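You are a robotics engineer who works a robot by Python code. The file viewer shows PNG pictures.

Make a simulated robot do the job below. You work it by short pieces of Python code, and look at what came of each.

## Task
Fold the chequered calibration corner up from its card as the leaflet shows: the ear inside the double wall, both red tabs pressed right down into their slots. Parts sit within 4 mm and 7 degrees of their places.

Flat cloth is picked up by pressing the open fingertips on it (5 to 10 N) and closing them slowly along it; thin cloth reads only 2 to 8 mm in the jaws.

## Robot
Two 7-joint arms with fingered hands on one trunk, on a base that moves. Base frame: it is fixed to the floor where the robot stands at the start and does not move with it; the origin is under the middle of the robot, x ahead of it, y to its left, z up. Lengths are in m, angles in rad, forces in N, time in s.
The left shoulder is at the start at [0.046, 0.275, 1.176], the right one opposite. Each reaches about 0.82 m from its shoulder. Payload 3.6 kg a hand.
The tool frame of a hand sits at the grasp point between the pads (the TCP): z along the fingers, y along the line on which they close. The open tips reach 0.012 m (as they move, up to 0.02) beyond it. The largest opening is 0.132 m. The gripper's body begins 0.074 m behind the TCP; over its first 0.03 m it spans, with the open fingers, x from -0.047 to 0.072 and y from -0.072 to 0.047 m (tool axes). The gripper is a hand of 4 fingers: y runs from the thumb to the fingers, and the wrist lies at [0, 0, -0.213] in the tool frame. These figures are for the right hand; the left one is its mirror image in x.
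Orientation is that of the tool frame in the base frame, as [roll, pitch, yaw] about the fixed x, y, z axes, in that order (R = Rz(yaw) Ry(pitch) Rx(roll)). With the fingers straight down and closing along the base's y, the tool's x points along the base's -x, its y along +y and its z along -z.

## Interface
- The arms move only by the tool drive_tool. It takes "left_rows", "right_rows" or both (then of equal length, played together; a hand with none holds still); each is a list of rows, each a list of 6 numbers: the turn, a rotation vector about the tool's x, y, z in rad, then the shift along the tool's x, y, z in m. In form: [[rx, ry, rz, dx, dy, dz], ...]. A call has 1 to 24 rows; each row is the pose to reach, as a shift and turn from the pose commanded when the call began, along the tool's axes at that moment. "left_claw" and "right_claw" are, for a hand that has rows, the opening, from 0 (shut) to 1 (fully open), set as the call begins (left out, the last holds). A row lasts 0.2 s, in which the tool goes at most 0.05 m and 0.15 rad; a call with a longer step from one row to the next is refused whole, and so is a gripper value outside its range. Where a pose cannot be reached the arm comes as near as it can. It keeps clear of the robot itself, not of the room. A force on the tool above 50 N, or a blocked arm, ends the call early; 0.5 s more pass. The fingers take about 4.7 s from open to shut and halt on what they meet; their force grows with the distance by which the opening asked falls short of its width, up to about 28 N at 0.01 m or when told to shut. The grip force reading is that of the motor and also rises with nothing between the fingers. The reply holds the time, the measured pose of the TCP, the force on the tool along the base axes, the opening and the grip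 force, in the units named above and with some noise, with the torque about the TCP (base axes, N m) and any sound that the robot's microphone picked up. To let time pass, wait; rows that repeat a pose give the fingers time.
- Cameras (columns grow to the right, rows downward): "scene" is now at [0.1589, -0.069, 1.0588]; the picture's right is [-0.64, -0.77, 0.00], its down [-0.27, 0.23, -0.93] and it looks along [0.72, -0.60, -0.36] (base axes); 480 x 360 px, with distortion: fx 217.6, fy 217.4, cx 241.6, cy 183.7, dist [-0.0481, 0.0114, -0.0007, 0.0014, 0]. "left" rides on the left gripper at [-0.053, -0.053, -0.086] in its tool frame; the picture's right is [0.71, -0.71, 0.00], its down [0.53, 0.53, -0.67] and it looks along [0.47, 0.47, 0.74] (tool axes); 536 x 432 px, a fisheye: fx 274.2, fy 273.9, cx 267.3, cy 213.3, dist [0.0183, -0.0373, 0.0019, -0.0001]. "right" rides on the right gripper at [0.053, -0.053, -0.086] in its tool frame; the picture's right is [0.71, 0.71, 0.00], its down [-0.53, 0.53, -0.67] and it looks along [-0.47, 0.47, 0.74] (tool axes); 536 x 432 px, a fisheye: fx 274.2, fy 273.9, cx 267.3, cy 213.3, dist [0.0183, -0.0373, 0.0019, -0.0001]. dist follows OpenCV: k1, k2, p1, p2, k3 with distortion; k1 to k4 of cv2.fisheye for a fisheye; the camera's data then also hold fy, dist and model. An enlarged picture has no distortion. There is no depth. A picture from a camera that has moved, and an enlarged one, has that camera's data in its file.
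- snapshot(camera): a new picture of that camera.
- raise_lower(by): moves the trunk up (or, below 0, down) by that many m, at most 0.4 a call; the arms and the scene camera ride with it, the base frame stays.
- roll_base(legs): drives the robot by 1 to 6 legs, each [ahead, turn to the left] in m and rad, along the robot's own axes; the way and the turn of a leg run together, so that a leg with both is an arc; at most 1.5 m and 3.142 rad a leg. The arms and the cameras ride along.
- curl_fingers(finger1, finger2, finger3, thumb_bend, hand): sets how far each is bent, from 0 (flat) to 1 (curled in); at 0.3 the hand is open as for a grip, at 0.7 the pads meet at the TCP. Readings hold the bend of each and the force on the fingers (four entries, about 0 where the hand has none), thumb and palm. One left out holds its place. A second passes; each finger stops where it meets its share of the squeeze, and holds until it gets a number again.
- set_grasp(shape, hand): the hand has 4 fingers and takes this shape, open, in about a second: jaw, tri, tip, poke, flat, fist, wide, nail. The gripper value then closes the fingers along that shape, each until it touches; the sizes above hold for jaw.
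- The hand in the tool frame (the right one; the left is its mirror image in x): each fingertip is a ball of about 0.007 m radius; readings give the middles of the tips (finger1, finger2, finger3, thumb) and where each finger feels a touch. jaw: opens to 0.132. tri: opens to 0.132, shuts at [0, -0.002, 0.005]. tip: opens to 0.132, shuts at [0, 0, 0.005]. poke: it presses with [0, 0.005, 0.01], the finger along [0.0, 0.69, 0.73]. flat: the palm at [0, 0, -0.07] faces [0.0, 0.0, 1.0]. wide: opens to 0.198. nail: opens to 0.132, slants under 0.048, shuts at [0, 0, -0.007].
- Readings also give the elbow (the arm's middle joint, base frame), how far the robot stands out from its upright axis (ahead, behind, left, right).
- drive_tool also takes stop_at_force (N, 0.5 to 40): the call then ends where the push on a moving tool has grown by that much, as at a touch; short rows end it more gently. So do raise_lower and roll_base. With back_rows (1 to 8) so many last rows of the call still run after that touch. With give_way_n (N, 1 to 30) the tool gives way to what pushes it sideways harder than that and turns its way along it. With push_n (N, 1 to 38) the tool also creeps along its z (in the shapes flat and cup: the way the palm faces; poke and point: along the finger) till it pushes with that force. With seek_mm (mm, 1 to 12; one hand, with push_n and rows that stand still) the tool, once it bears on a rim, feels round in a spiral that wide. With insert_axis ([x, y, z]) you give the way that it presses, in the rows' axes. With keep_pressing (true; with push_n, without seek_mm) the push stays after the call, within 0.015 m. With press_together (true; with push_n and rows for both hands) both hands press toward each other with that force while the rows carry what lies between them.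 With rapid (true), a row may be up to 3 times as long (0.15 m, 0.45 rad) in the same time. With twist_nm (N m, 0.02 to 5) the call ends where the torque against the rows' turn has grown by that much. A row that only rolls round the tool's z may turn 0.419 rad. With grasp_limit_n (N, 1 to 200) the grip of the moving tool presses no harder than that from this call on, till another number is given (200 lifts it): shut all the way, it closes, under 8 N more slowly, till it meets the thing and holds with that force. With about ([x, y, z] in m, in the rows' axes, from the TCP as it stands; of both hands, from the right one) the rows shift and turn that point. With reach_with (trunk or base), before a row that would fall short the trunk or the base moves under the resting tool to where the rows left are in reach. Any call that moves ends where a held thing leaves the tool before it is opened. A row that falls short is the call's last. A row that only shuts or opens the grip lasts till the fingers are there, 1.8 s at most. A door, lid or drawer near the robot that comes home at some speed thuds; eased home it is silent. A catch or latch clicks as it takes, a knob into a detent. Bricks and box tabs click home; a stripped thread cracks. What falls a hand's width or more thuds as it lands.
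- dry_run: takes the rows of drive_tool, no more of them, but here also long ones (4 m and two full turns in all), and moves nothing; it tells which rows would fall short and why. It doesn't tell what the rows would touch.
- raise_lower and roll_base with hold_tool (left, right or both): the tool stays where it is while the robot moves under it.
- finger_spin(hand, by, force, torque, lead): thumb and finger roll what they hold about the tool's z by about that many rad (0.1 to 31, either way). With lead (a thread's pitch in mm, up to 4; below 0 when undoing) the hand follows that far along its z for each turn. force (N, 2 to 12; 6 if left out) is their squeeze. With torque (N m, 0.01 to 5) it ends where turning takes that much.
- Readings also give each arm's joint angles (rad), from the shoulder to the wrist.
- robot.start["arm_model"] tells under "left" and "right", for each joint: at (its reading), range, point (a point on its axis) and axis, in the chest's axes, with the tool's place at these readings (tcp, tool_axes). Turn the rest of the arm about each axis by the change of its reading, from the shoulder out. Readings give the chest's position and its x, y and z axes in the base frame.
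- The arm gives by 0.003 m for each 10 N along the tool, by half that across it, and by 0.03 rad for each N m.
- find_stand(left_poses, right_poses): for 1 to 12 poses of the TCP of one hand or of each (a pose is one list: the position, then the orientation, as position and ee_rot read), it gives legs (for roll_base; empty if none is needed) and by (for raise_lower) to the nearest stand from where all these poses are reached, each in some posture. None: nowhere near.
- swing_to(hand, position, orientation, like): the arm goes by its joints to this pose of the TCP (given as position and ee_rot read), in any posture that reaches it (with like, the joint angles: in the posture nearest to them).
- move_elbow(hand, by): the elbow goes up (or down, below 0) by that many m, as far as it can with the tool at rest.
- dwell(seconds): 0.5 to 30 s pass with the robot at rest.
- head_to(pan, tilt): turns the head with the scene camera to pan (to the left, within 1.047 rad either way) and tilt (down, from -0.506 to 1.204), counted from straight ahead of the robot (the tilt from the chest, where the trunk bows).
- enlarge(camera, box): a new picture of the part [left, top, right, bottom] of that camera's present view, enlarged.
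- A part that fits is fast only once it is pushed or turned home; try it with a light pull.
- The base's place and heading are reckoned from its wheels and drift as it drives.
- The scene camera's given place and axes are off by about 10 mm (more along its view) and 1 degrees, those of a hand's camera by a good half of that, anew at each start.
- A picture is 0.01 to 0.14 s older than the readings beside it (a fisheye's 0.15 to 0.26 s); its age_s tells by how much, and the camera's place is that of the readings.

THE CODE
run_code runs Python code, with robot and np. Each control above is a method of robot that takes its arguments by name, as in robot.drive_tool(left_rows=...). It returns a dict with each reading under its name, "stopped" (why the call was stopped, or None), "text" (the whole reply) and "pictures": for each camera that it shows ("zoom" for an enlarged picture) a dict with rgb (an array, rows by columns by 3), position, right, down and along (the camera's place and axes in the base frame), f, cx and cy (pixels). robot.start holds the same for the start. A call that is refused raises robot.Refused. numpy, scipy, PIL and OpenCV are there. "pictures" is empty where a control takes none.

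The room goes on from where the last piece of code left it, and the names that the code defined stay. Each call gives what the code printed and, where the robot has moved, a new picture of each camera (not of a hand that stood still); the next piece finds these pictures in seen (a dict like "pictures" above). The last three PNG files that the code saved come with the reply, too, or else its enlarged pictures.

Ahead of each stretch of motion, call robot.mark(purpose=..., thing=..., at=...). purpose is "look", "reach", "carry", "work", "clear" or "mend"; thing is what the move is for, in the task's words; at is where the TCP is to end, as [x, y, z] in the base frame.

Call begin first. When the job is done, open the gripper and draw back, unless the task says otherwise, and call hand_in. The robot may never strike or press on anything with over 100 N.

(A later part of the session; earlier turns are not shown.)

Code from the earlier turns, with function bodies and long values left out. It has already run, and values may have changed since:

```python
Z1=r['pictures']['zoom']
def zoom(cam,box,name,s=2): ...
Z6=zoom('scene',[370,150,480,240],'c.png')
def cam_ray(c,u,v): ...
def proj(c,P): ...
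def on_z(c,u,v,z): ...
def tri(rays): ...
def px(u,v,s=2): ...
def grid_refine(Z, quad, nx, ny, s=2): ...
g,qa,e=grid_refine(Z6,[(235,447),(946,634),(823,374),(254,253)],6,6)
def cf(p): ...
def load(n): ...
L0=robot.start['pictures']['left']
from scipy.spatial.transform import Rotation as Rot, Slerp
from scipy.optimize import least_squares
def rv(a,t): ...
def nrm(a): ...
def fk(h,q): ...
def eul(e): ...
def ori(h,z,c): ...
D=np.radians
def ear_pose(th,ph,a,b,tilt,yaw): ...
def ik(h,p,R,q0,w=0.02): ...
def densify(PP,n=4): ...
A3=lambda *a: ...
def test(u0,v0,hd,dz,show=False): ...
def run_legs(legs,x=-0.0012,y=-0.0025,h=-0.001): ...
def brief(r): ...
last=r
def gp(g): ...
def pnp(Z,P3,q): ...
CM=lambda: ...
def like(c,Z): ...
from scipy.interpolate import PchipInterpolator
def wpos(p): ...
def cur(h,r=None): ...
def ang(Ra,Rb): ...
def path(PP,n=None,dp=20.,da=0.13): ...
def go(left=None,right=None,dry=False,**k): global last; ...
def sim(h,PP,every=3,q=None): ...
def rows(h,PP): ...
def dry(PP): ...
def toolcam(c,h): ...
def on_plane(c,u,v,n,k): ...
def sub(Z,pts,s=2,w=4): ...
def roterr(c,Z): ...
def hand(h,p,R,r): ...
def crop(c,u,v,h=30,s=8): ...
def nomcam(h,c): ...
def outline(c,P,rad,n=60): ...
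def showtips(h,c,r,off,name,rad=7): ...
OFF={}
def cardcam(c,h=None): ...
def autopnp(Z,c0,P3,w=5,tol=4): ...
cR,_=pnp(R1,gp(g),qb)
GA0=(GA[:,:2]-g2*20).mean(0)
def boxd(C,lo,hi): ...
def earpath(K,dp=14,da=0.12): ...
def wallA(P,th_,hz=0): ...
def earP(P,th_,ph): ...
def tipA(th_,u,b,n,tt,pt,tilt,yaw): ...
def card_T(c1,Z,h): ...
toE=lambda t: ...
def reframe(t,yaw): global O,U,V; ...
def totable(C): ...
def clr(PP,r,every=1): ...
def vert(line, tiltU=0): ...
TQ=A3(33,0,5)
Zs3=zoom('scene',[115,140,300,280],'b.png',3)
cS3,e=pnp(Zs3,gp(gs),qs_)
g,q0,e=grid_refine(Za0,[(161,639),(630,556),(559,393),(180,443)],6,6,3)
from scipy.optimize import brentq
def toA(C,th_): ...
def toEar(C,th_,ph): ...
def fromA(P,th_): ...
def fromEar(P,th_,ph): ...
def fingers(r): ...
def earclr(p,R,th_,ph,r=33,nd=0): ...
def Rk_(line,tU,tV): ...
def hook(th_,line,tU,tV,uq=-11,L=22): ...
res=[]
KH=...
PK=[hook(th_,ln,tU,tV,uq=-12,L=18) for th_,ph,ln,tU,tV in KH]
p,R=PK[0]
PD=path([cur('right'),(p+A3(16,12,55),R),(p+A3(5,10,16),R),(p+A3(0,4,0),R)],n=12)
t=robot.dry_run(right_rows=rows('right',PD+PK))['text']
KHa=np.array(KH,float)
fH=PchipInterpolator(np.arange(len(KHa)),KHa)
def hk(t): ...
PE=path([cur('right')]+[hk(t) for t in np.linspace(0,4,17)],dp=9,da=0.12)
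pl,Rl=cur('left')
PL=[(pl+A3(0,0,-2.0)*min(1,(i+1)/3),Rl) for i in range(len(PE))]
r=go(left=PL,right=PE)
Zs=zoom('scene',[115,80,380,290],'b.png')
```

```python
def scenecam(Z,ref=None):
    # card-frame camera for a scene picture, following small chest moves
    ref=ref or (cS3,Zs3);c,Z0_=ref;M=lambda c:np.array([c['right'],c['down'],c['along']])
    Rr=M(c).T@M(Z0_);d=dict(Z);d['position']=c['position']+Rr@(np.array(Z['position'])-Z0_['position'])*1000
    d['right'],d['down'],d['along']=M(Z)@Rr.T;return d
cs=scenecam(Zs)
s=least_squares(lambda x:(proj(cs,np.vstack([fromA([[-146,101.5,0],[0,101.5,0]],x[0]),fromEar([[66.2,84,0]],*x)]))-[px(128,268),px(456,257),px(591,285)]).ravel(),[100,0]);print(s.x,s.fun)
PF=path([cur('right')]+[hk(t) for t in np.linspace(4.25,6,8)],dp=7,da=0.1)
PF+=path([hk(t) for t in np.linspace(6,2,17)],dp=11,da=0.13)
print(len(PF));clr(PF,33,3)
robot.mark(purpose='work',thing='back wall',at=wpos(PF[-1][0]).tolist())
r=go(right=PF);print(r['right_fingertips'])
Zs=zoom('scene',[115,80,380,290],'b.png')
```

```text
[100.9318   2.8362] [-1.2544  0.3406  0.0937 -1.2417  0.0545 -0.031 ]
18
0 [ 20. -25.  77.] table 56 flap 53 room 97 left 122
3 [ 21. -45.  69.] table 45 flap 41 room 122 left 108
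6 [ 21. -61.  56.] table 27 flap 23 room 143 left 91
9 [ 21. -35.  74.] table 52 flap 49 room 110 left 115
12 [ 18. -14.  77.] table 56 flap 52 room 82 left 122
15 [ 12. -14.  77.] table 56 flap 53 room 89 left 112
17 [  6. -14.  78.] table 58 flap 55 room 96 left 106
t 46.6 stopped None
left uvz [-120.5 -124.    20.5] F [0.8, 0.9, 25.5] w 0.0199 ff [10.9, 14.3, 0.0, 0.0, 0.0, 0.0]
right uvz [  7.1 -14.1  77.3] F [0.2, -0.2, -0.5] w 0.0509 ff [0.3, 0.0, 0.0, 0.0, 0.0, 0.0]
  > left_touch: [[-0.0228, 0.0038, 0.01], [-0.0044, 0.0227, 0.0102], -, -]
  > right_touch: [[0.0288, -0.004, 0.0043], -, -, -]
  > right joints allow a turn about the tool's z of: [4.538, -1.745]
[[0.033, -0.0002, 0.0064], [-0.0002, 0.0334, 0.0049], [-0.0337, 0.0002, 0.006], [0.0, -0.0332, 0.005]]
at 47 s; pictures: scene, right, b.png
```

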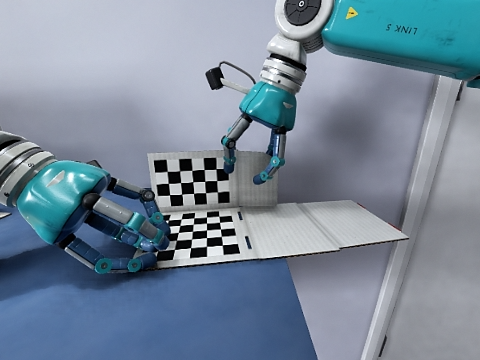

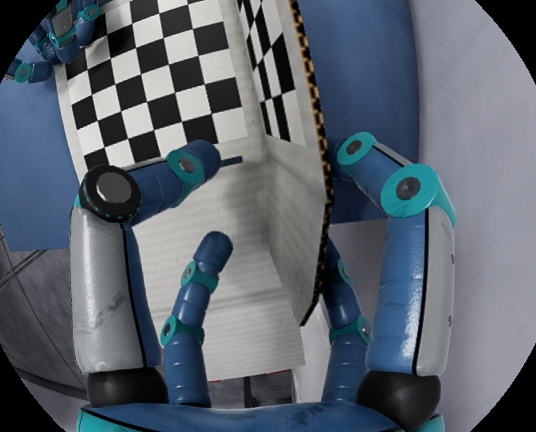

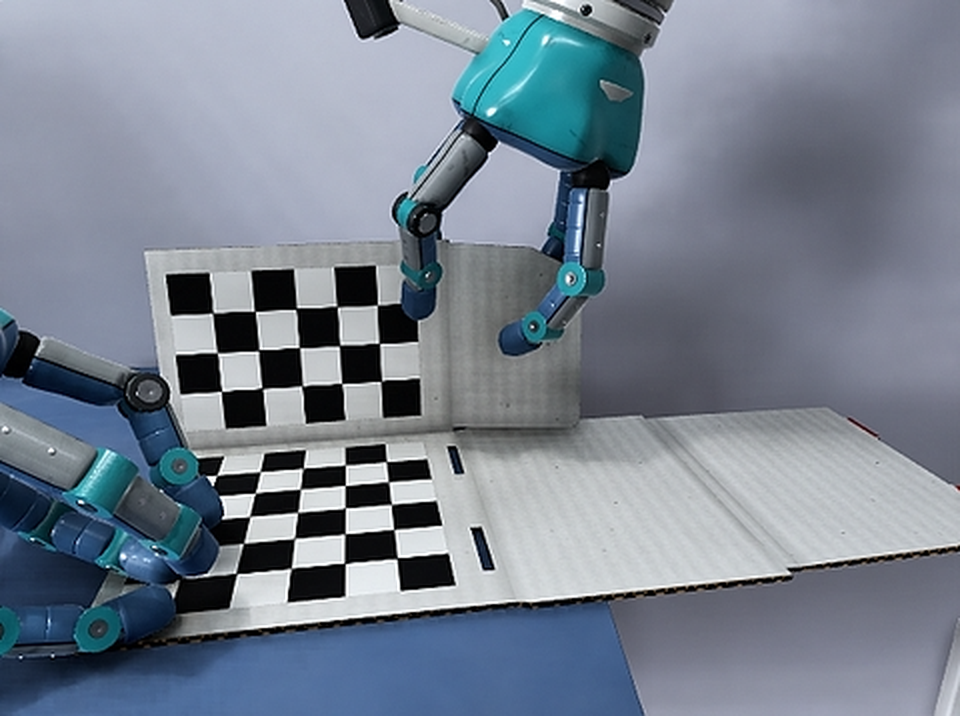

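```python
cs=scenecam(Zs)
def fitAE(cs,a,b,c,s=2,x0=(85,10)):
    s_=least_squares(lambda x:(proj(cs,np.vstack([fromA([[-146,101.5,0],[0,101.5,0]],x[0]),fromEar([[66.2,84,0]],*x)]))-[px(*a,s),px(*b,s),px(*c,s)]).ravel(),x0);print(s_.x,s_.fun);return s_.x
fitAE(cs,(145,250),(449,241),(585,265))
PG=path([cur('right'),hook(77,-56,9,20,uq=-12,L=18),hook(68,-54,8,20,uq=-12,L=18)],dp=8)
robot.mark(purpose='clear',thing='back wall',at=wpos(PG[-1][0]).tolist())
r=go(right=PG)
Zs=zoom('scene',[115,80,380,290],'b.png')
Zr=zoom('right',[60,0,380,330],'a.png')
```

```text
[84.3504 10.7129] [-1.4675  0.2488 -0.956  -1.3128 -3.1679  2.581 ]
t 48.7 stopped None
left uvz [-120.2 -124.    20.2] F [0.8, -0.9, 24.3] w 0.0209 ff [11.3, 13.1, 0.0, 0.0, 0.0, 0.1]
right uvz [ 6.9 14.5 69. ] F [0.0, 1.0, -0.5] w 0.0509 ff [0.1, 0.0, 0.0, 0.0, 0.0, 0.1]
  > left_touch: [[-0.0222, 0.0037, 0.009], [-0.0043, 0.0218, 0.0079], -, -]
  > right joints allow a turn about the tool's z of: [4.712, -1.571]
at 49 s; pictures: scene, right, b.png, a.png
```

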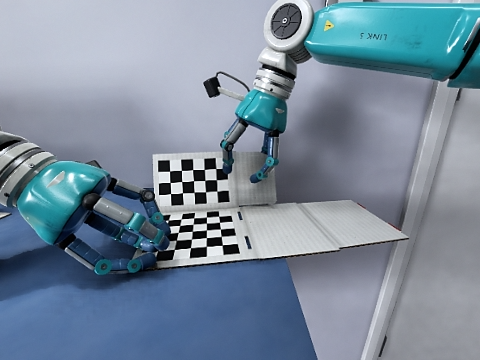

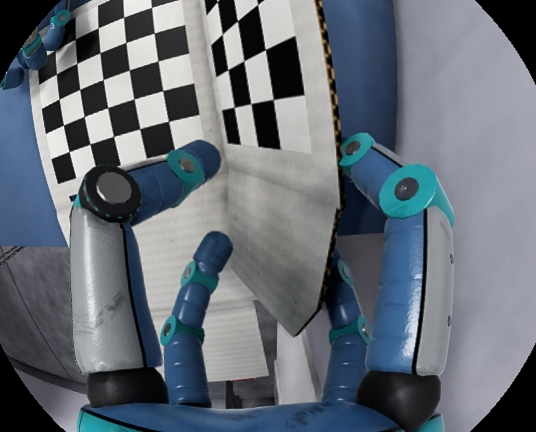

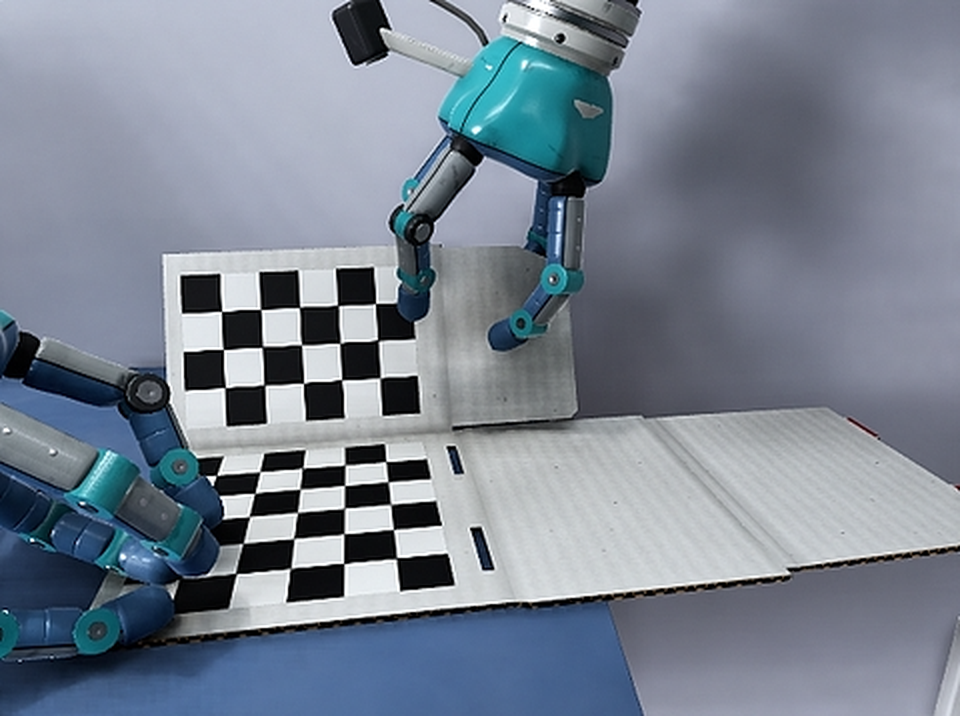

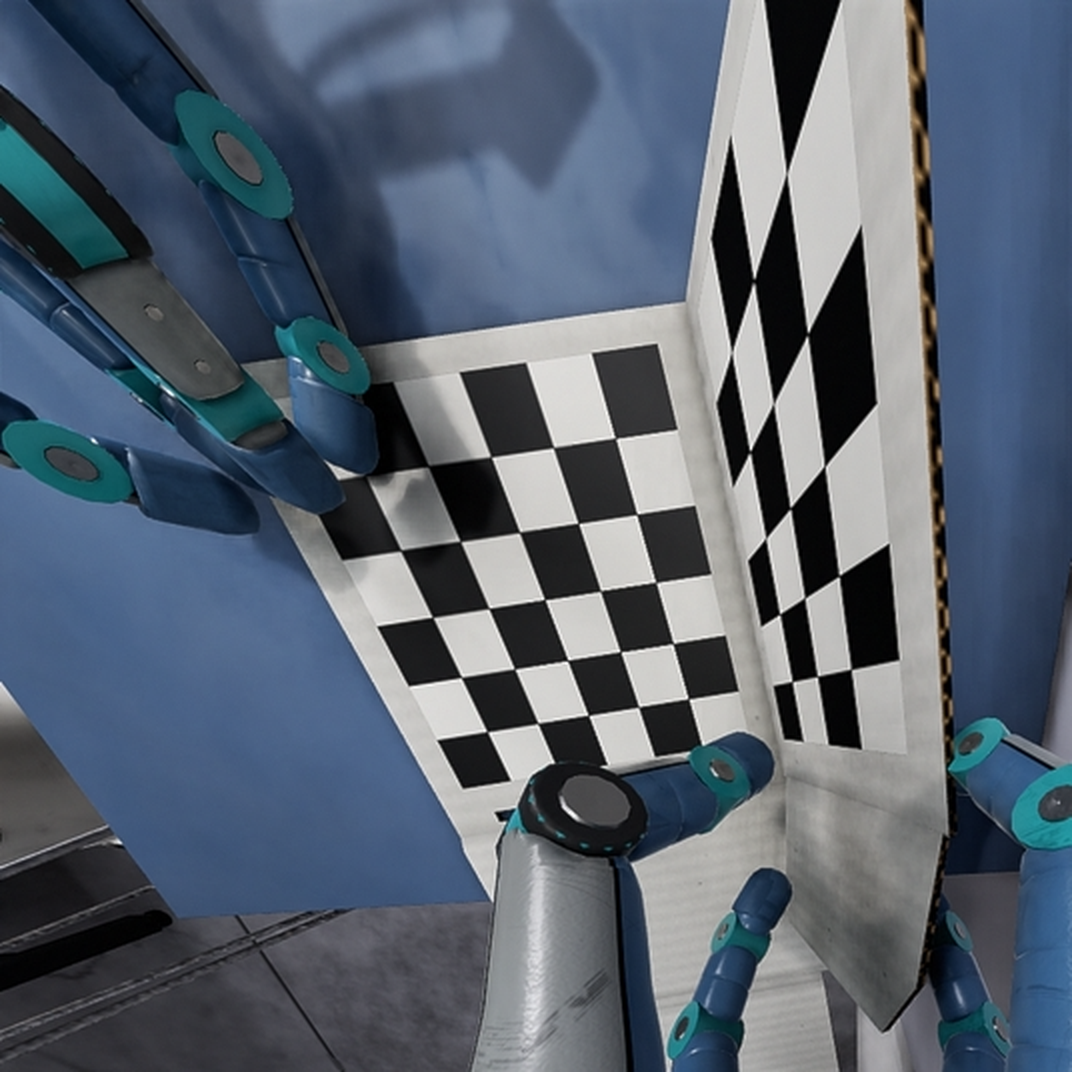

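```python
cs=scenecam(Zs);fitAE(cs,(162,254),(441,245),(571,265))
gr_=np.float32([[1,5],[1,4],[1,3],[2,5],[2,4],[2,3],[2,2],[2,1],[3,5],[3,4],[3,3],[3,2],[3,1],[4,5],[4,4],[4,3],[4,2],[4,1],[5,5],[5,4],[5,3],[5,2],[5,1]])
qr=sub(Zr,[(617,438),(554,448),(492,457),(638,515),(579,524),(520,533),(461,542),(401,550),(657,584),(601,592),(545,601),(490,609),(433,617),(674,645),(621,653),(569,661),(515,669),(462,677),(689,700),(640,707),(589,715),(539,722),(488,730)])
c1,e=pnp(Zr,gp(gr_),qr);Rk,tk=card_T(c1,Zr,'right');print(e,np.degrees(Rot.from_matrix(Rk).as_rotvec()),tk)
ga=np.float32([[1,3],[2,3],[3,3],[4,3],[5,3],[4,2],[3,2]]);qa_=sub(Zr,[(787,176),(808,336),(825,468),(840,577),(852,670),(806,599),(792,509)])
s=least_squares(lambda x:(proj(c1,fromA(np.c_[GA0+ga*20,np.zeros(len(ga))],x[0])+[0,x[1],x[2]])-qa_).ravel(),[70,0,0]);print(s.x,np.abs(s.fun).max())
p,R=cur('right');print(earclr(Rk.T@(p-tk),Rk.T@R,s.x[0],10,nd=1))
print([robot.dry_run(right_rows=[[0,0,0,0,0,0]]).get('right_finger forces') for i in range(3)])
Zr2=zoom('right',[300,110,390,200],'a.png')
```

```text
[67.3957 12.558 ] [-1.4693 -0.4478 -0.4492 -1.6177 -3.2705 -0.772 ]
0.13858430768078733 [ 0.3455 -0.1864  0.1278] [0.8534 0.5056 1.4967]
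[65.8732 -0.1511 -1.2091] 0.6276175319328559
([6.8, 1.1, 17.8, 30.2, 28.0], [-3.8, 24.0, 30.0, 24.1, 41.2])
[None, None, None]
at 49 s; pictures: scene, a.png
```

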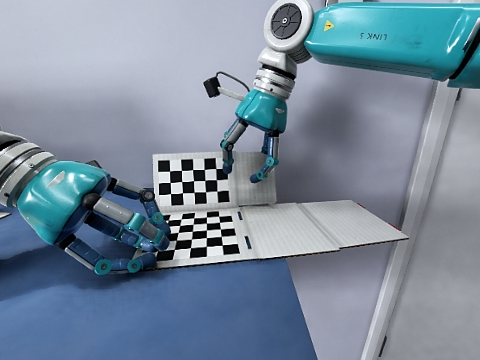

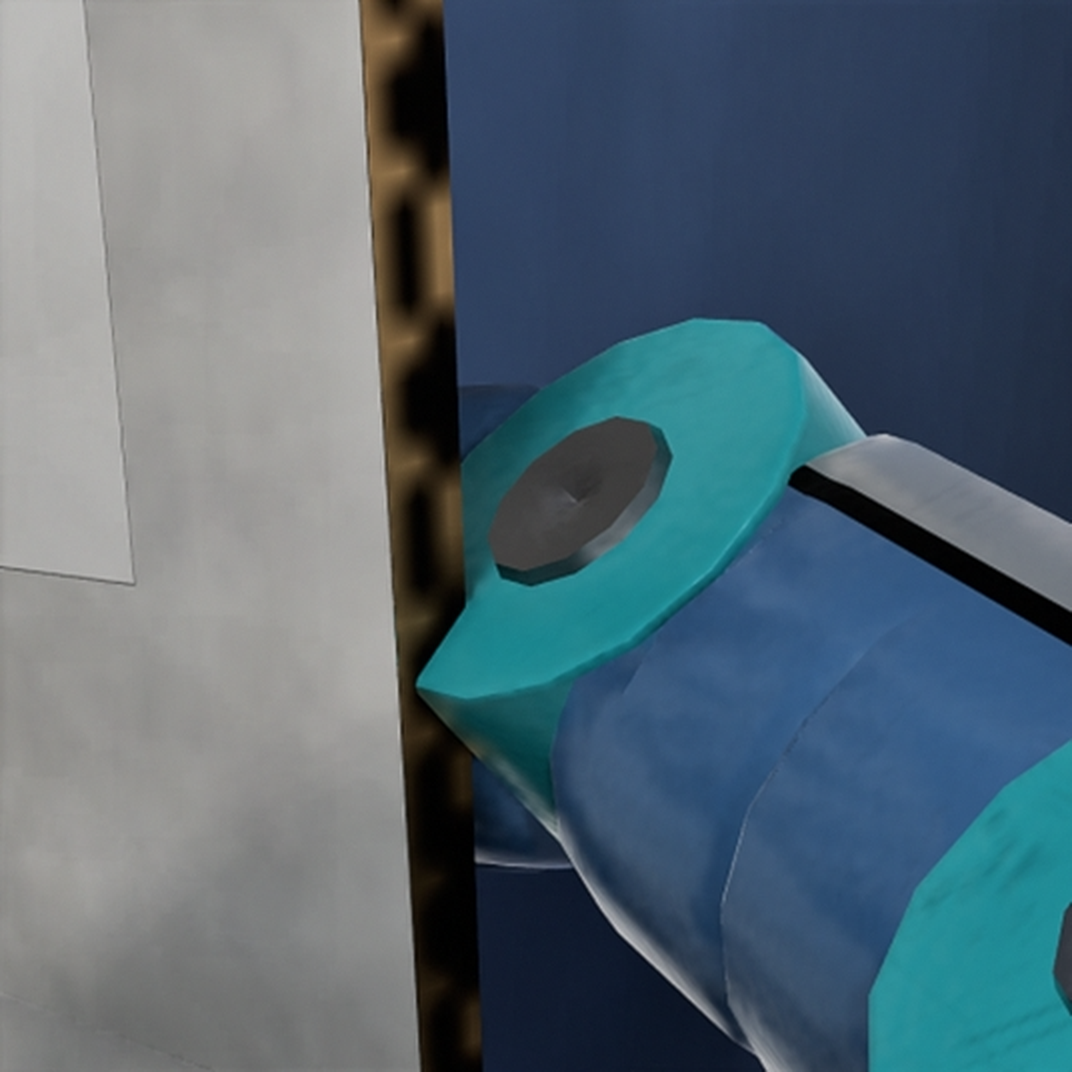

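```python
def qpose(P,th_,ph,ln,tU,tV):
    R=Rk_(ln,tU,tV);return fromEar(P,th_,ph)-R@TQ,R
KE=[([10,80,-14],65,12,-52,9,20),([53,68,-12],65,12,-48,10,20)]+[([53,66,-9],66+5*min(1,(ph-12)/40),ph,-48,10+12*(ph-12)/123,20) for ph in np.linspace(22,137,12)]
PI=path([cur('right')]+[qpose(*k_) for k_ in KE],dp=12.5)
for k_ in KE[::2]+KE[-1:]: print(round(k_[2]),earclr(*qpose(*k_),k_[1],k_[2]))
KE2=[([55,66,-9],70,115,-48,22,20),([60,68,-10],68,90,-47,21,22),([72,70,-14],66,62,-46,18,26)]
PJ=path([PI[-1]]+[qpose(*k_) for k_ in KE2],dp=17)
print(len(PI),len(PJ));clr(PI+PJ,33,3);dry(PI+PJ)
```

```text
12 ([-0.0, 14.0, 6.0, 19.0, 24.0], [7.0, 51.0, 49.0, 22.0, 53.0])
22 ([-6.0, 31.0, 31.0, 21.0, 39.0], [46.0, 89.0, 96.0, 64.0, 88.0])
43 ([-4.0, 37.0, 34.0, 18.0, 41.0], [46.0, 84.0, 99.0, 73.0, 98.0])
64 ([-3.0, 42.0, 38.0, 16.0, 43.0], [45.0, 75.0, 97.0, 79.0, 100.0])
85 ([-2.0, 44.0, 43.0, 18.0, 48.0], [45.0, 64.0, 91.0, 82.0, 98.0])
106 ([-1.0, 39.0, 47.0, 20.0, 53.0], [45.0, 50.0, 81.0, 82.0, 92.0])
127 ([-1.0, 30.0, 49.0, 24.0, 58.0], [39.0, 35.0, 68.0, 75.0, 82.0])
137 ([-1.0, 23.0, 47.0, 26.0, 60.0], [33.0, 26.0, 61.0, 69.0, 76.0])
16 5
0 [19. 16. 65.] table 46 flap 42 room 61 left 130
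3 [59. 14. 57.] table 43 flap 33 room 56 left 159
6 [75. -9. 58.] table 53 flap 33 room 75 left 163
9 [ 58. -40.  67.] table 53 flap 41 room 110 left 139
12 [ 24. -52.  69.] table 46 flap 42 room 129 left 104
15 [-11. -40.  64.] table 39 flap 35 room 124 left 74
18 [ 35. -52.  73.] table 49 flap 45 room 127 left 117
20 [ 68. -46.  75.] table 62 flap 45 room 113 left 151
21 every row is in reach
at 49 s; pictures: scene
```

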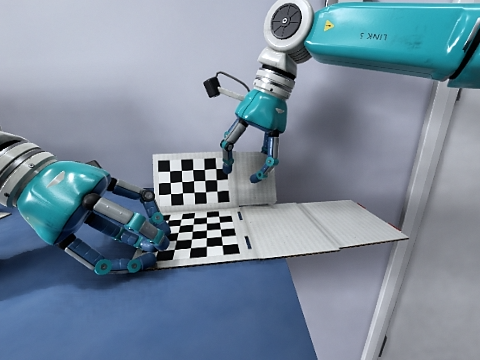

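```python
KE=[([10,81,-16],65,12,-52,7,20),([53,69,-17],65,12,-48,5,20)]+[([53,66,-9-5*max(0,1-(ph-12)/60)],66+6*min(1,(ph-12)/40),ph,-48,5+17*(ph-12)/125,20) for ph in np.linspace(22,138,12)]
PI=path([cur('right')]+[qpose(*k_) for k_ in KE],dp=12.5);PJ=path([PI[-1]]+[qpose(*k_) for k_ in KE2],dp=17)
t=robot.dry_run(right_rows=rows('right',PI+PJ))['text'];print(len(PI+PJ),t.split('\n')[0]);assert t.startswith('every')
robot.mark(purpose='work',thing='ear',at=wpos(PJ[-1][0]).tolist())
r=go(right=PI+PJ)
Zs=zoom('scene',[115,80,380,290],'b.png')
```

```text
22 every row is in reach
t 53.6 stopped None
left uvz [-120.4 -124.    20.2] F [0.5, -1.8, 25.1] w 0.0205 ff [9.6, 14.8, 0.0, 0.0, 0.0, 0.1]
right uvz [ 68.8 -45.3  76.9] F [-0.8, -0.1, 0.1] w 0.0511 ff [0.0, 0.0, 0.0, 0.0, 0.0, 0.1]
  > left_touch: [[-0.0225, 0.0042, 0.0082], [-0.0039, 0.022, 0.0085], -, -]
  > right joints allow a turn about the tool's z of: [4.712, -1.571]
at 54 s; pictures: scene, right, b.png
```

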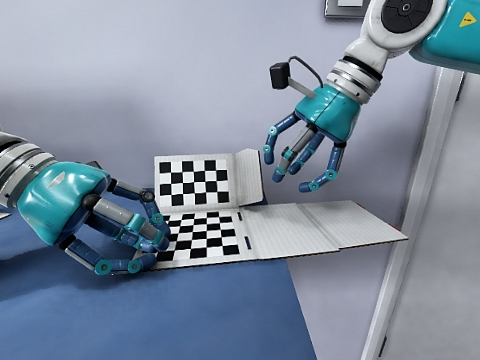

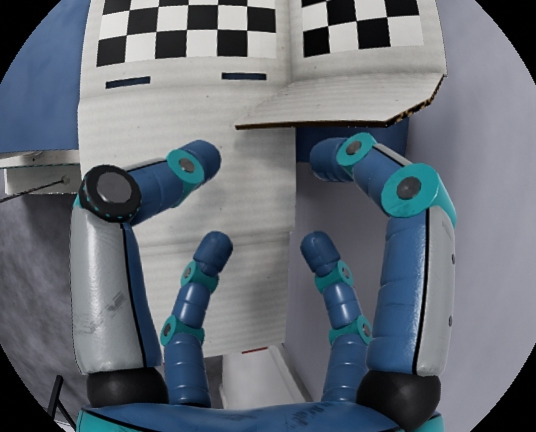

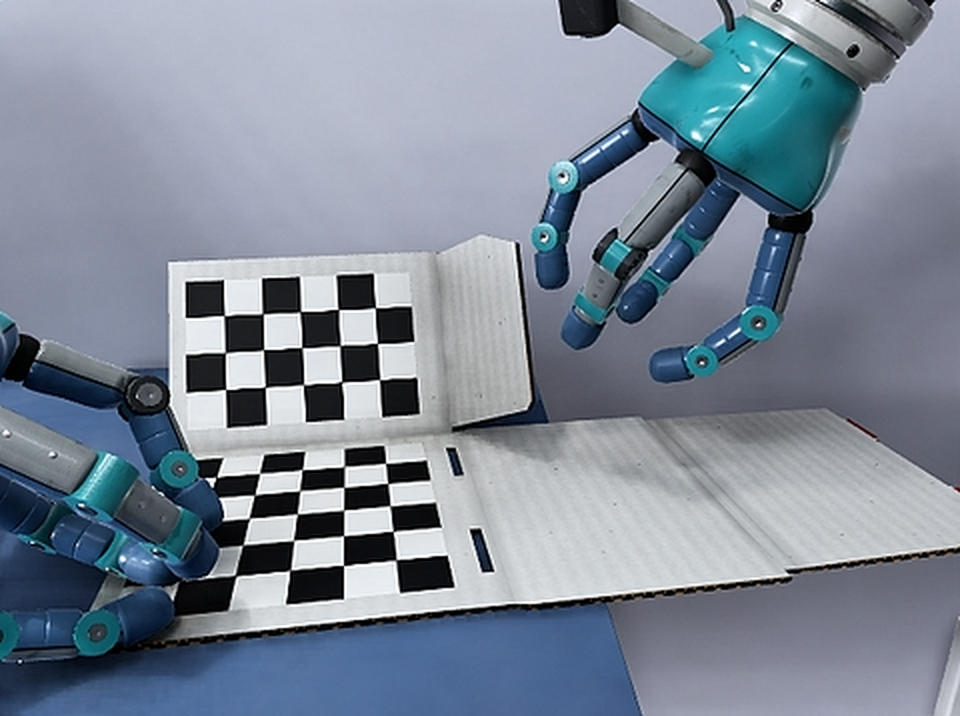

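```python
cs=scenecam(Zs);x=fitAE(cs,(168,263),(436,252),(515,243),x0=(58,64));thA,phE=x
tc=nomcam('right',L0);tc['position']=tc['position']+OFF['right']
for nm,uvs in[('73',[(438,182),(422,107)]),('33',[(408,187),(353,149)]),('26.5',[(395,194),(340,156)]),('20.5',[(378,197),(325,168)])]:
    print(nm,[on_plane(tc,*uv,[0,1,0],k_)[[0,2]].round(1) for uv,k_ in zip(uvs,(-7.5,-6.5))])
print(last['left_joint angles'],cf(last['left_elbow']),last['right_bend'],last['left_bend'])
Zr=zoom('right',[70,0,460,160],'a.png')
```

```text
[58.1685 59.973 ] [-0.0627 -0.0882  0.5577 -0.2591  0.1799 -0.9421]
73 [array([ 57.9, -40.3]), array([ 68.5, -13.1])]
33 [array([ 51.7, -36.5]), array([44.1, -9.3])]
26.5 [array([ 48.4, -36. ]), array([39.3, -8.1])]
20.5 [array([ 44.5, -33.8]), array([33.2, -8.4])]
[0.908, 1.079, -1.031, 2.115, -1.639, 0.689, 0.447] [-551.2193 -240.3871  180.1   ] [0.54, 0.54, 0.54, 0.55] [0.64, 0.64, 0.64, 0.64]
at 54 s; pictures: a.png
```

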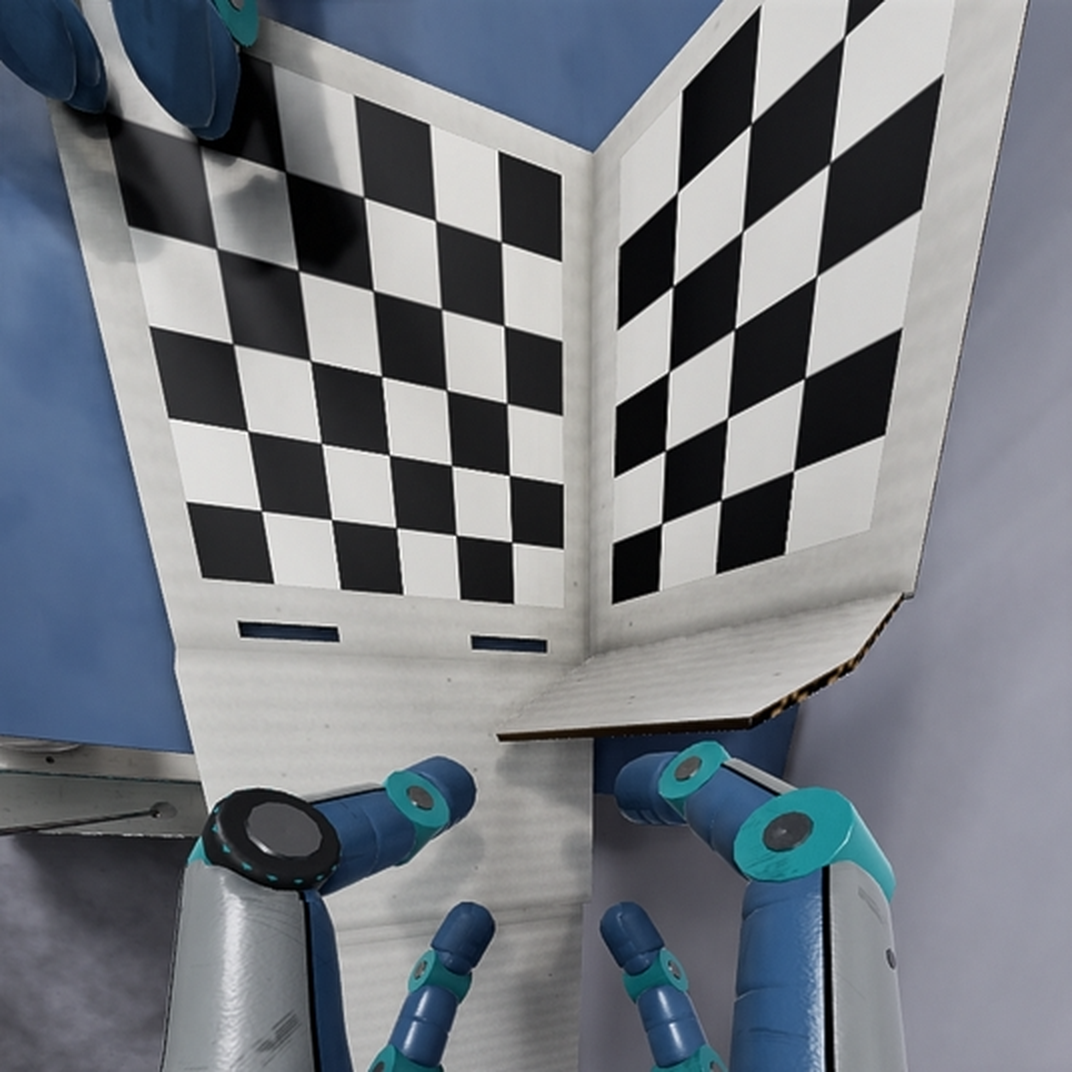

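```python
FR=[7,20.5,33,50,73];FM=np.array([[37,-32,22,-7],[44.5,-34,33,-8.4],[51.5,-36.5,44,-9.3],[57,-39,56,-11.5],[58,-40,68.5,-13]])
def fingers(r):
    m=[np.interp(r,FR,FM[:,i]) for i in range(4)];return [(35,-74,8),(m[0],m[1],8.5),(m[2],m[3],7.5),(r,5,7)]
from functools import lru_cache
@lru_cache(None)
def handS(h,rs):
    sx=1 if h=='right' else -1;S=[]
    for d,r in zip(([sx,0],[0,1],[-sx,0],[0,-1]),rs):
        F=np.array(fingers(r),float)
        for a,b in zip(F[:-1],F[1:]):
            for t in(0,.33,.66,1):
                q=a+(b-a)*t;S.append([q[0]*d[0],q[0]*d[1],q[1],q[2] if t in(0,1) else 7])
    S+=[[0,0,-116,44],[0,0,-140,38],[0,0,-175,40],[0,0,-213,48],[53*sx,-53,-86,12],[68*sx,-68,-108,14],[42*sx,-42,-100,6]]
    S+=[[rr*np.cos(a),rr*np.sin(a),-82,12] for rr,n in((34,16),(18,8),(0,1)) for a in np.arange(n)*2*np.pi/n]
    return np.array(S)
def hand(h,p,R,r):
    S=handS(h,tuple(r) if np.ndim(r) else (r,)*4);return S[:,:3]@R.T+p,S[:,3]
# leaflet edge in the table frame
c6,_=pnp(Z6,gp(g),qa);cZ1=like(c6,Z1);lf=on_z(cZ1,*px(580,682),-2.6);lb=on_z(cZ1,*px(800,572),0);lb2=on_z(cR,*px(940,1040),0)
lt=on_plane(cZ1,*px(798,38),[1,0,0],(lf[0]+lb2[0])/2);print('leaflet',lf,lb,lb2,lt)
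def Lrot(tilt,yaw,roll):
    z=A3(np.sin(D(tilt)),0,-np.cos(D(tilt)));x=A3(0,-1,0)
    return rv([0,0,1],D(yaw))@rv(z,D(roll))@np.c_[x,np.cross(z,x),z]
def Lpose(ut,vt,tilt,yaw,th_,rb,rh,rt=7):
    def mk(roll):
        R=Lrot(tilt,yaw,roll);return A3(ut,vt,7)-R@A3(0,rb,5),R
    def f(roll):
        p,R=mk(roll);return toA(p+R@A3(-rh,0,5),th_)[2]+9.6
    roll=brentq(f,-45,50);return (*mk(roll),roll)
def Leval(p,R,th_,rs):
    C,rad=hand('left',p,R,rs);dA=boxd(toA(C,th_),[-146,0,-2.6],[0,101.5,0])-rad
    sw=np.hypot(np.maximum(np.hypot(C[:,0]+4,C[:,2]-101)-103,0),np.maximum(C[:,1]+4.8,0))-rad
    m=np.ones(len(C),bool);m[9:12]=False;m2=np.ones(len(C),bool);m2[21:24]=False
    return dA[m].min(),(C[:,2]-rad)[m2].min(),sw.min(),toA(C[11],th_)
res=[]
for rb in(40,50,60):
 for rh in(40,50,60,73):
  for ut in(-112,-118,-124):
   for vt in(-26,-34,-42):
    for tilt in(62,70,78):
     for yaw in(0,8,16):
      try: a=Lpose(ut,vt,tilt,yaw,88,rb,rh);b=Lpose(ut,vt,tilt,yaw-8,58,rb,rh)
      except ValueError: continue
      ea=Leval(*a[:2],88,(rh,rb,7,7));eb=Leval(*b[:2],58,(rh,rb,7,7))
      res.append((round(min(ea[0]*1.5,eb[0]*1.5,ea[1]*3,eb[1]*3,ea[2]),1),rb,rh,ut,vt,tilt,yaw,round(a[2]),round(b[2]),np.round(ea[:3]).tolist(),np.round(eb[:2]).tolist(),ea[3][:2].round().tolist(),eb[3][:2].round().tolist()))
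res.sort(reverse=True)
for ut in(-112,-118,-124):
    for x in [x for x in res if x[3]==ut][:7]: print(x)
```

```text
leaflet [-448.6782 -191.3765   -2.6   ] [-423.06     -7.4751   -0.    ] [-420.2537   -6.1633   -0.    ] [-434.4659  -34.0251  262.7695]
(np.float64(-7.0), 60, 60, -112, -34, 78, 0, 14, -16, [-4.0, 2.0, -7.0], [-5.0, 2.0], [-97.0, 78.0], [-93.0, 61.0])
(np.float64(-7.0), 60, 60, -112, -42, 78, 0, 8, -22, [-4.0, 2.0, -7.0], [-4.0, 2.0], [-98.0, 73.0], [-94.0, 52.0])
(np.float64(-7.0), 60, 50, -112, -26, 78, 0, 13, -19, [2.0, 2.0, -7.0], [0.0, 2.0], [-98.0, 75.0], [-94.0, 61.0])
(np.float64(-7.0), 60, 50, -112, -34, 78, 0, 6, -24, [2.0, 2.0, -7.0], [1.0, 2.0], [-99.0, 71.0], [-95.0, 53.0])
(np.float64(-7.0), 60, 40, -112, -34, 78, 16, -1, -32, [2.0, 2.0, -7.0], [5.0, 2.0], [-112.0, 65.0], [-115.0, 48.0])
(np.float64(-7.0), 60, 40, -112, -34, 78, 8, -2, -32, [6.0, 2.0, -7.0], [7.0, 2.0], [-106.0, 65.0], [-106.0, 48.0])
(np.float64(-7.0), 60, 40, -112, -42, 78, 16, -10, -39, [3.0, 2.0, -7.0], [5.0, 2.0], [-115.0, 58.0], [-117.0, 38.0])
(np.float64(-1.8), 60, 40, -118, -42, 78, 16, -10, -39, [3.0, 2.0, -2.0], [5.0, 2.0], [-121.0, 58.0], [-123.0, 38.0])
(np.float64(-3.3), 50, 40, -118, -42, 70, 16, -11, -40, [3.0, -0.0, -3.0], [3.0, 1.0], [-118.0, 46.0], [-123.0, 27.0])
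(np.float64(-3.7), 40, 40, -118, -42, 62, 16, -13, -44, [3.0, -1.0, -4.0], [2.0, 1.0], [-118.0, 33.0], [-125.0, 15.0])
(np.float64(-3.8), 60, 40, -118, -42, 78, 8, -10, -39, [6.0, 2.0, -4.0], [7.0, 2.0], [-114.0, 58.0], [-114.0, 39.0])
(np.float64(-5.0), 60, 40, -118, -34, 78, 16, -1, -32, [3.0, 2.0, -5.0], [5.0, 2.0], [-118.0, 65.0], [-121.0, 48.0])
(np.float64(-5.0), 50, 40, -118, -42, 70, 8, -11, -40, [6.0, -0.0, -5.0], [5.0, 1.0], [-111.0, 46.0], [-114.0, 27.0])
(np.float64(-5.2), 60, 50, -118, -26, 78, 0, 13, -19, [5.0, 2.0, -5.0], [4.0, 2.0], [-104.0, 75.0], [-100.0, 61.0])
(np.float64(3.9), 60, 40, -124, -42, 78, 16, -10, -39, [4.0, 2.0, 4.0], [5.0, 2.0], [-127.0, 58.0], [-129.0, 38.0])
(np.float64(2.0), 60, 40, -124, -42, 78, 8, -10, -39, [6.0, 2.0, 2.0], [7.0, 2.0], [-120.0, 58.0], [-120.0, 39.0])
(np.float64(0.8), 60, 40, -124, -34, 78, 16, -1, -32, [4.0, 2.0, 1.0], [5.0, 2.0], [-124.0, 65.0], [-127.0, 48.0])
(np.float64(0.6), 60, 50, -124, -26, 78, 0, 13, -19, [5.0, 2.0, 1.0], [5.0, 2.0], [-110.0, 75.0], [-106.0, 61.0])
(np.float64(0.4), 60, 40, -124, -42, 78, 0, -11, -40, [8.0, 2.0, 0.0], [8.0, 2.0], [-113.0, 57.0], [-110.0, 37.0])
(np.float64(0.3), 60, 50, -124, -42, 78, 16, 0, -29, [1.0, 2.0, 0.0], [2.0, 2.0], [-126.0, 66.0], [-128.0, 46.0])
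(np.float64(0.3), 60, 40, -124, -34, 78, 8, -2, -32, [6.0, 2.0, 0.0], [7.0, 2.0], [-118.0, 65.0], [-118.0, 48.0])
at 54 s; pictures: none, as the robot has not moved
```

```python
LA=Lpose(-120,-30,74,12,88,60,44);LB=Lpose(-120,-30,74,5,57,60,44)
print(LA[0],LA[2],Leval(*LA[:2],88,(44,60,7,7)),LB[0],LB[2],Leval(*LB[:2],58,(60,60,60,60)))
pl,Rl=cur('left');pb,Rb=LB[:2];slL=Slerp([0,1],Rot.from_matrix([Rl,Rb]));bdir=A3(0,np.cos(D(58)),np.sin(D(58)))
LW=[(pl,Rl),(pl+A3(0,2,22),slL(.05).as_matrix()),(A3(-116,-40,100),slL(.55).as_matrix()),(pb+bdir*52+A3(-10,-8,6),slL(.9).as_matrix()),(pb+bdir*25+A3(-7,0,4),Rb),(pb+A3(0,0,7),Rb)]
PLn=path(LW,n=24,dp=15)
def seg(a,b,c,d):
    t=np.linspace(0,1,40)[:,None];return np.linalg.norm((a+(b-a)*t)[:,None]-(c+(d-c)*t)[None],axis=2).min()
Rc=CM()@np.array(last['chest axes']).T;pc=cf(last['chest position'])/1000;q=np.array(last['left_joint angles'])
for i,(p,R) in enumerate(PLn+[LA[:2]]):
    r_=min(60,17+2.8*(i+1));q,e,m=ik('left',Rc.T@(p/1000-pc),Rc.T@R,q,w=0.002);J=totable((fk('left',q)[2]@Rc.T+pc)*1000)
    C,rad=hand('left',p,R,r_)
    if i%2==0 or i>21: print(i,p.round(),'A %.0f low %.0f room %.0f leaflet %.0f'%((boxd(toA(C,58),[-146,0,-2.6],[0,101.5,0])-rad).min(),(C[:,2]-rad).min(),(138-totable(C)[:,1]-rad).min(),seg(J[3],J[5],lf,lt)),q.round(2),J[3].round())
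def Rr(pitch,yaw=0): return rv([0,0,1],D(yaw))@ori('right',[-np.cos(D(pitch)),0,-np.sin(D(pitch))],[-np.sin(D(pitch)),0,np.cos(D(pitch))])
RW=[cur('right'),(A3(185,-70,80),Rr(35,8)),(A3(243,-76,35),Rr(15,8)),(A3(243,-76,-62),Rr(3,5)),(A3(222,-74,-72),Rr(0,2)),(A3(184,-72,-70),Rr(0))]
PRn=path(RW,n=24,dp=25)
for i,(p,R) in enumerate(PRn):
    if i%2: clr([(p,R)],min(73,33+2.8*(i+1)))
print(robot.dry_run(left_rows=rows('left',PLn),right_rows=rows('right',PRn))['text'])
sim('right',PRn,4)
```

```text
[-107.1395  -34.6559   65.6339] 6.91902217222467 (np.float64(2.4225499134316593), np.float64(2.858622470933618), np.float64(-7.0), array([-110.0906,   69.5838,   -9.6   ])) [-112.1258   -3.5809   60.526 ] -25.290258475302505 (np.float64(9.133033250527827), np.float64(2.9807676027613255), np.float64(-7.0), array([-119.1042,   56.3456,  -26.1389]))
0 [-120. -124.   30.] A 88 low 9 room 173 leaflet 132 [ 0.91  1.09 -1.02  2.12 -1.62  0.69  0.44] [-526. -308.  184.]
2 [-120. -121.   47.] A 91 low 22 room 171 leaflet 135 [ 0.93  1.11 -1.    2.13 -1.58  0.68  0.41] [-528. -309.  191.]
4 [-120. -111.   61.] A 83 low 32 room 162 leaflet 132 [ 0.93  1.11 -0.97  2.11 -1.52  0.66  0.33] [-529. -310.  194.]
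6 [-119.  -96.   74.] A 72 low 41 room 148 leaflet 125 [ 0.94  1.11 -0.95  2.06 -1.44  0.65  0.23] [-528. -307.  195.]
8 [-117.  -77.   85.] A 58 low 47 room 130 leaflet 115 [ 0.94  1.09 -0.92  2.   -1.34  0.65  0.1 ] [-524. -303.  193.]
10 [-116.  -57.   94.] A 42 low 50 room 112 leaflet 104 [ 0.95  1.06 -0.9   1.92 -1.25  0.66 -0.03] [-519. -298.  190.]
12 [-116.  -38.  100.] A 25 low 51 room 94 leaflet 93 [ 0.95  1.03 -0.88  1.84 -1.17  0.67 -0.16] [-514. -293.  186.]
14 [-118.  -16.  105.] A 3 low 50 room 73 leaflet 78 [ 0.95  1.   -0.86  1.74 -1.06  0.7  -0.33] [-507. -288.  180.]
16 [-121.    7.  109.] A -3 low 51 room 52 leaflet 64 [ 0.96  0.96 -0.84  1.62 -0.95  0.73 -0.5 ] [-499. -281.  175.]
18 [-122.   16.  110.] A 7 low 51 room 45 leaflet 56 [ 0.94  0.93 -0.82  1.57 -0.88  0.75 -0.63] [-494. -280.  167.]
20 [-120.   11.   91.] A 9 low 31 room 49 leaflet 54 [ 0.9   0.91 -0.83  1.56 -0.84  0.73 -0.74] [-492. -284.  153.]
22 [-116.    3.   74.] A 9 low 14 room 57 leaflet 56 [ 0.86  0.89 -0.83  1.57 -0.85  0.7  -0.77] [-491. -289.  142.]
23 [-112.   -4.   68.] A 6 low 7 room 63 leaflet 59 [ 0.84  0.89 -0.83  1.59 -0.87  0.69 -0.76] [-490. -293.  136.]
24 [-107.  -35.   66.] A 8 low 0 room 107 leaflet 85 [ 0.78  0.97 -0.87  1.84 -1.1   0.43 -1.05] [-511. -315.  138.]
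0 [100. -53.  79.] table 84 flap 46 room 106 left 179
0 [129. -60.  80.] table 106 flap 43 room 103 left 209
0 [157. -66.  80.] table 124 flap 40 room 85 left 239
0 [183. -70.  80.] table 143 flap 37 room 63 left 267
0 [212. -73.  71.] table 163 flap 23 room 56 left 296
0 [237. -75.  49.] table 177 flap 17 room 50 left 321
0 [243. -76.  25.] table 176 flap 26 room 49 left 329
0 [243. -76.  -7.] table 169 flap 35 room 52 left 330
0 [243. -76. -40.] table 167 flap 6 room 55 left 332
0 [242. -76. -64.] table 170 flap 8 room 59 left 335
0 [214. -73. -72.] table 147 flap 9 room 72 left 308
0 [184. -72. -70.] table 118 flap 7 room 81 left 277
right hand would fall short: row 19, 20, 21, 22 (row 19: joint 6 at its end (1 is at the shoulder); short by 0.005 m and 0.017 rad; another posture of the arm reaches the last pose; with reach_with the robot looks for a place from which the rows are in reach)
left fingertips at the last pose, as now bent (base frame): [[0.707, -0.216, 0.868], [0.685, -0.211, 0.86], [0.677, -0.216, 0.882], [0.698, -0.221, 0.89]]
right fingertips at the last pose, as now bent (base frame): [[0.59, -0.487, 0.775], [0.591, -0.487, 0.728], [0.545, -0.477, 0.728], [0.545, -0.478, 0.775]]
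3 [129. -60.  80.] [ 1.06  0.93 -0.81  1.65 -1.32  1.22 -1.78] 0.0 0.78 elbow [ 432. -311.  194.]
7 [183. -70.  80.] [ 1.05  0.98 -0.86  1.37 -0.89  1.37 -2.16] 0.0 0.64 elbow [ 444. -322.  198.]
11 [237. -75.  49.] [ 0.98  0.98 -0.97  1.07 -0.55  1.52 -2.53] 0.0 0.47 elbow [ 445. -331.  179.]
15 [243. -76.  -7.] [ 0.92  0.8  -0.97  0.75 -0.48  1.67 -2.73] 0.0 0.28 elbow [ 410. -318.  134.]
19 [242. -76. -64.] [ 0.97  0.54 -1.33  0.19 -0.13  1.89 -2.98] 0.077 0.02 elbow [ 338. -287.  102.]
23 [184. -72. -70.] [ 0.87  0.61 -1.17  0.57 -0.19  1.59 -2.93] 0.0 0.07 elbow [ 362. -310.   90.]
at 54 s; pictures: scene
```

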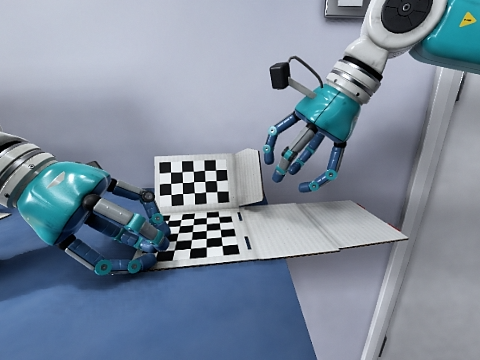

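```python
LA=Lpose(-120,-30,73,12,88,60,44);LB=Lpose(-120,-30,73,14,57,60,44)
print(LA[0],LA[2],Leval(*LA[:2],88,(44,60,7,7)),LB[0],LB[2],Leval(*LB[:2],58,(60,60,60,60)),Leval(*LB[:2],57,(44,60,7,7)))
pb,Rb=LB[:2];slL=Slerp([0,1],Rot.from_matrix([Rl,Rb]))
LW=[(pl,Rl),(pl+A3(0,2,22),slL(.05).as_matrix()),(A3(-114,-40,108),slL(.55).as_matrix()),(pb+bdir*52+A3(-6,-10,12),slL(.85).as_matrix()),(pb+bdir*25+A3(-5,0,4),Rb),(pb+A3(0,1,7),Rb)]
PLn=path(LW,n=24,dp=15);q=np.array(last['left_joint angles'])
for i,(p,R) in enumerate(PLn+[LA[:2]]):
    r_=min(60,17+2.8*(i+1));q,e,m=ik('left',Rc.T@(p/1000-pc),Rc.T@R,q,w=0.002);J=totable((fk('left',q)[2]@Rc.T+pc)*1000)
    C,rad=hand('left',p,R,r_)
    if i>11: print(i,p.round(),'A %.0f low %.0f room %.0f leaflet %.0f'%((boxd(toA(C,58),[-146,0,-2.6],[0,101.5,0])-rad).min(),(C[:,2]-rad).min(),(138-totable(C)[:,1]-rad).min(),seg(J[3],J[5],lf,lt)),q.round(2),J[3].round())
RW=[cur('right'),(A3(185,-70,80),Rr(35,-12)),(A3(245,-80,35),Rr(18,-16)),(A3(250,-80,-60),Rr(6,-16)),(A3(226,-77,-73),Rr(4,-14)),(A3(186,-73,-70),Rr(3,-10))]
PRn=path(RW,n=24,dp=25)
for i,(p,R) in enumerate(PRn):
    if i>8: clr([(p,R)],min(73,33+2.8*(i+1)))
print(robot.dry_run(left_rows=rows('left',PLn),right_rows=rows('right',PRn))['text'])
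```

```text
[-106.1013  -34.6659   65.3957] 7.136137223539213 (np.float64(1.6636941832020486), np.float64(3.1533493961381964), np.float64(-7.5), array([-108.9383,   69.3938,   -9.6   ])) [-115.4287   -2.5035   60.3671] -25.228554722133723 (np.float64(9.815477303123028), np.float64(3.2735979975895617), np.float64(-7.5), array([-131.1749,   55.8944,  -25.5292])) (np.float64(1.1887587270161575), np.float64(3.2735979975895617), np.float64(1.5416020719505497), array([-125.7387,   54.392 ,   -9.6   ]))
12 [-114.  -39.  108.] A 31 low 59 room 104 leaflet 107 [ 0.96  1.06 -0.88  1.92 -1.36  0.62  0.08] [-518. -296.  193.]
13 [-115.  -28.  110.] A 20 low 58 room 95 leaflet 101 [ 0.96  1.04 -0.87  1.88 -1.32  0.61  0.01] [-516. -294.  189.]
14 [-116.  -16.  113.] A 8 low 58 room 85 leaflet 93 [ 0.96  1.03 -0.86  1.83 -1.27  0.61 -0.06] [-513. -292.  186.]
15 [-118.   -3.  114.] A -3 low 58 room 74 leaflet 86 [ 0.95  1.01 -0.85  1.79 -1.22  0.62 -0.14] [-510. -289.  183.]
16 [-120.    8.  116.] A -4 low 58 room 65 leaflet 79 [ 0.95  1.   -0.83  1.74 -1.18  0.62 -0.21] [-507. -288.  179.]
17 [-121.   14.  116.] A 3 low 58 room 61 leaflet 75 [ 0.94  0.98 -0.82  1.72 -1.15  0.62 -0.27] [-505. -288.  175.]
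18 [-121.   15.  115.] A 5 low 57 room 61 leaflet 73 [ 0.92  0.97 -0.8   1.71 -1.15  0.61 -0.3 ] [-504. -290.  169.]
19 [-121.   14.  106.] A 3 low 47 room 63 leaflet 71 [ 0.89  0.96 -0.8   1.71 -1.13  0.58 -0.36] [-504. -293.  162.]
20 [-121.   12.   93.] A 7 low 34 room 66 leaflet 69 [ 0.85  0.95 -0.8   1.71 -1.11  0.56 -0.43] [-503. -297.  151.]
21 [-120.   10.   83.] A 10 low 23 room 69 leaflet 68 [ 0.83  0.94 -0.81  1.7  -1.09  0.53 -0.48] [-502. -301.  144.]
22 [-118.    5.   75.] A 10 low 15 room 74 leaflet 69 [ 0.81  0.93 -0.81  1.71 -1.1   0.52 -0.49] [-502. -304.  139.]
23 [-115.   -2.   67.] A 8 low 7 room 80 leaflet 72 [ 0.8   0.93 -0.82  1.73 -1.12  0.5  -0.48] [-502. -306.  135.]
24 [-106.  -35.   65.] A 8 low 0 room 106 leaflet 87 [ 0.72  0.91 -0.76  1.84 -1.27  0.53 -0.93] [-503. -320.  118.]
0 [215. -75.  70.] table 171 flap 21 room 109 left 286
0 [229. -78.  59.] table 179 flap 13 room 107 left 298
0 [240. -79.  47.] table 184 flap 14 room 105 left 307
0 [245. -80.  36.] table 186 flap 18 room 103 left 311
0 [246. -80.  23.] table 184 flap 26 room 100 left 311
0 [248. -80.   7.] table 181 flap 39 room 100 left 312
0 [249. -80. -10.] table 179 flap 32 room 100 left 313
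0 [249. -80. -27.] table 178 flap 15 room 100 left 315
0 [250. -80. -43.] table 179 flap 1 room 100 left 318
0 [250. -80. -55.] table 181 flap 0 room 100 left 321
0 [246. -80. -65.] table 179 flap 5 room 101 left 320
0 [230. -78. -72.] table 165 flap 10 room 101 left 307
0 [216. -76. -73.] table 152 flap 11 room 102 left 294
0 [201. -74. -72.] table 139 flap 10 room 103 left 281
0 [186. -73. -70.] table 125 flap 8 room 104 left 267
every row is in reach
left fingertips at the last pose, as now bent (base frame): [[0.71, -0.21, 0.868], [0.688, -0.209, 0.86], [0.681, -0.216, 0.881], [0.703, -0.218, 0.889]]
right fingertips at the last pose, as now bent (base frame): [[0.589, -0.492, 0.774], [0.588, -0.494, 0.728], [0.545, -0.476, 0.728], [0.546, -0.475, 0.774]]
at 54 s; pictures: scene
```

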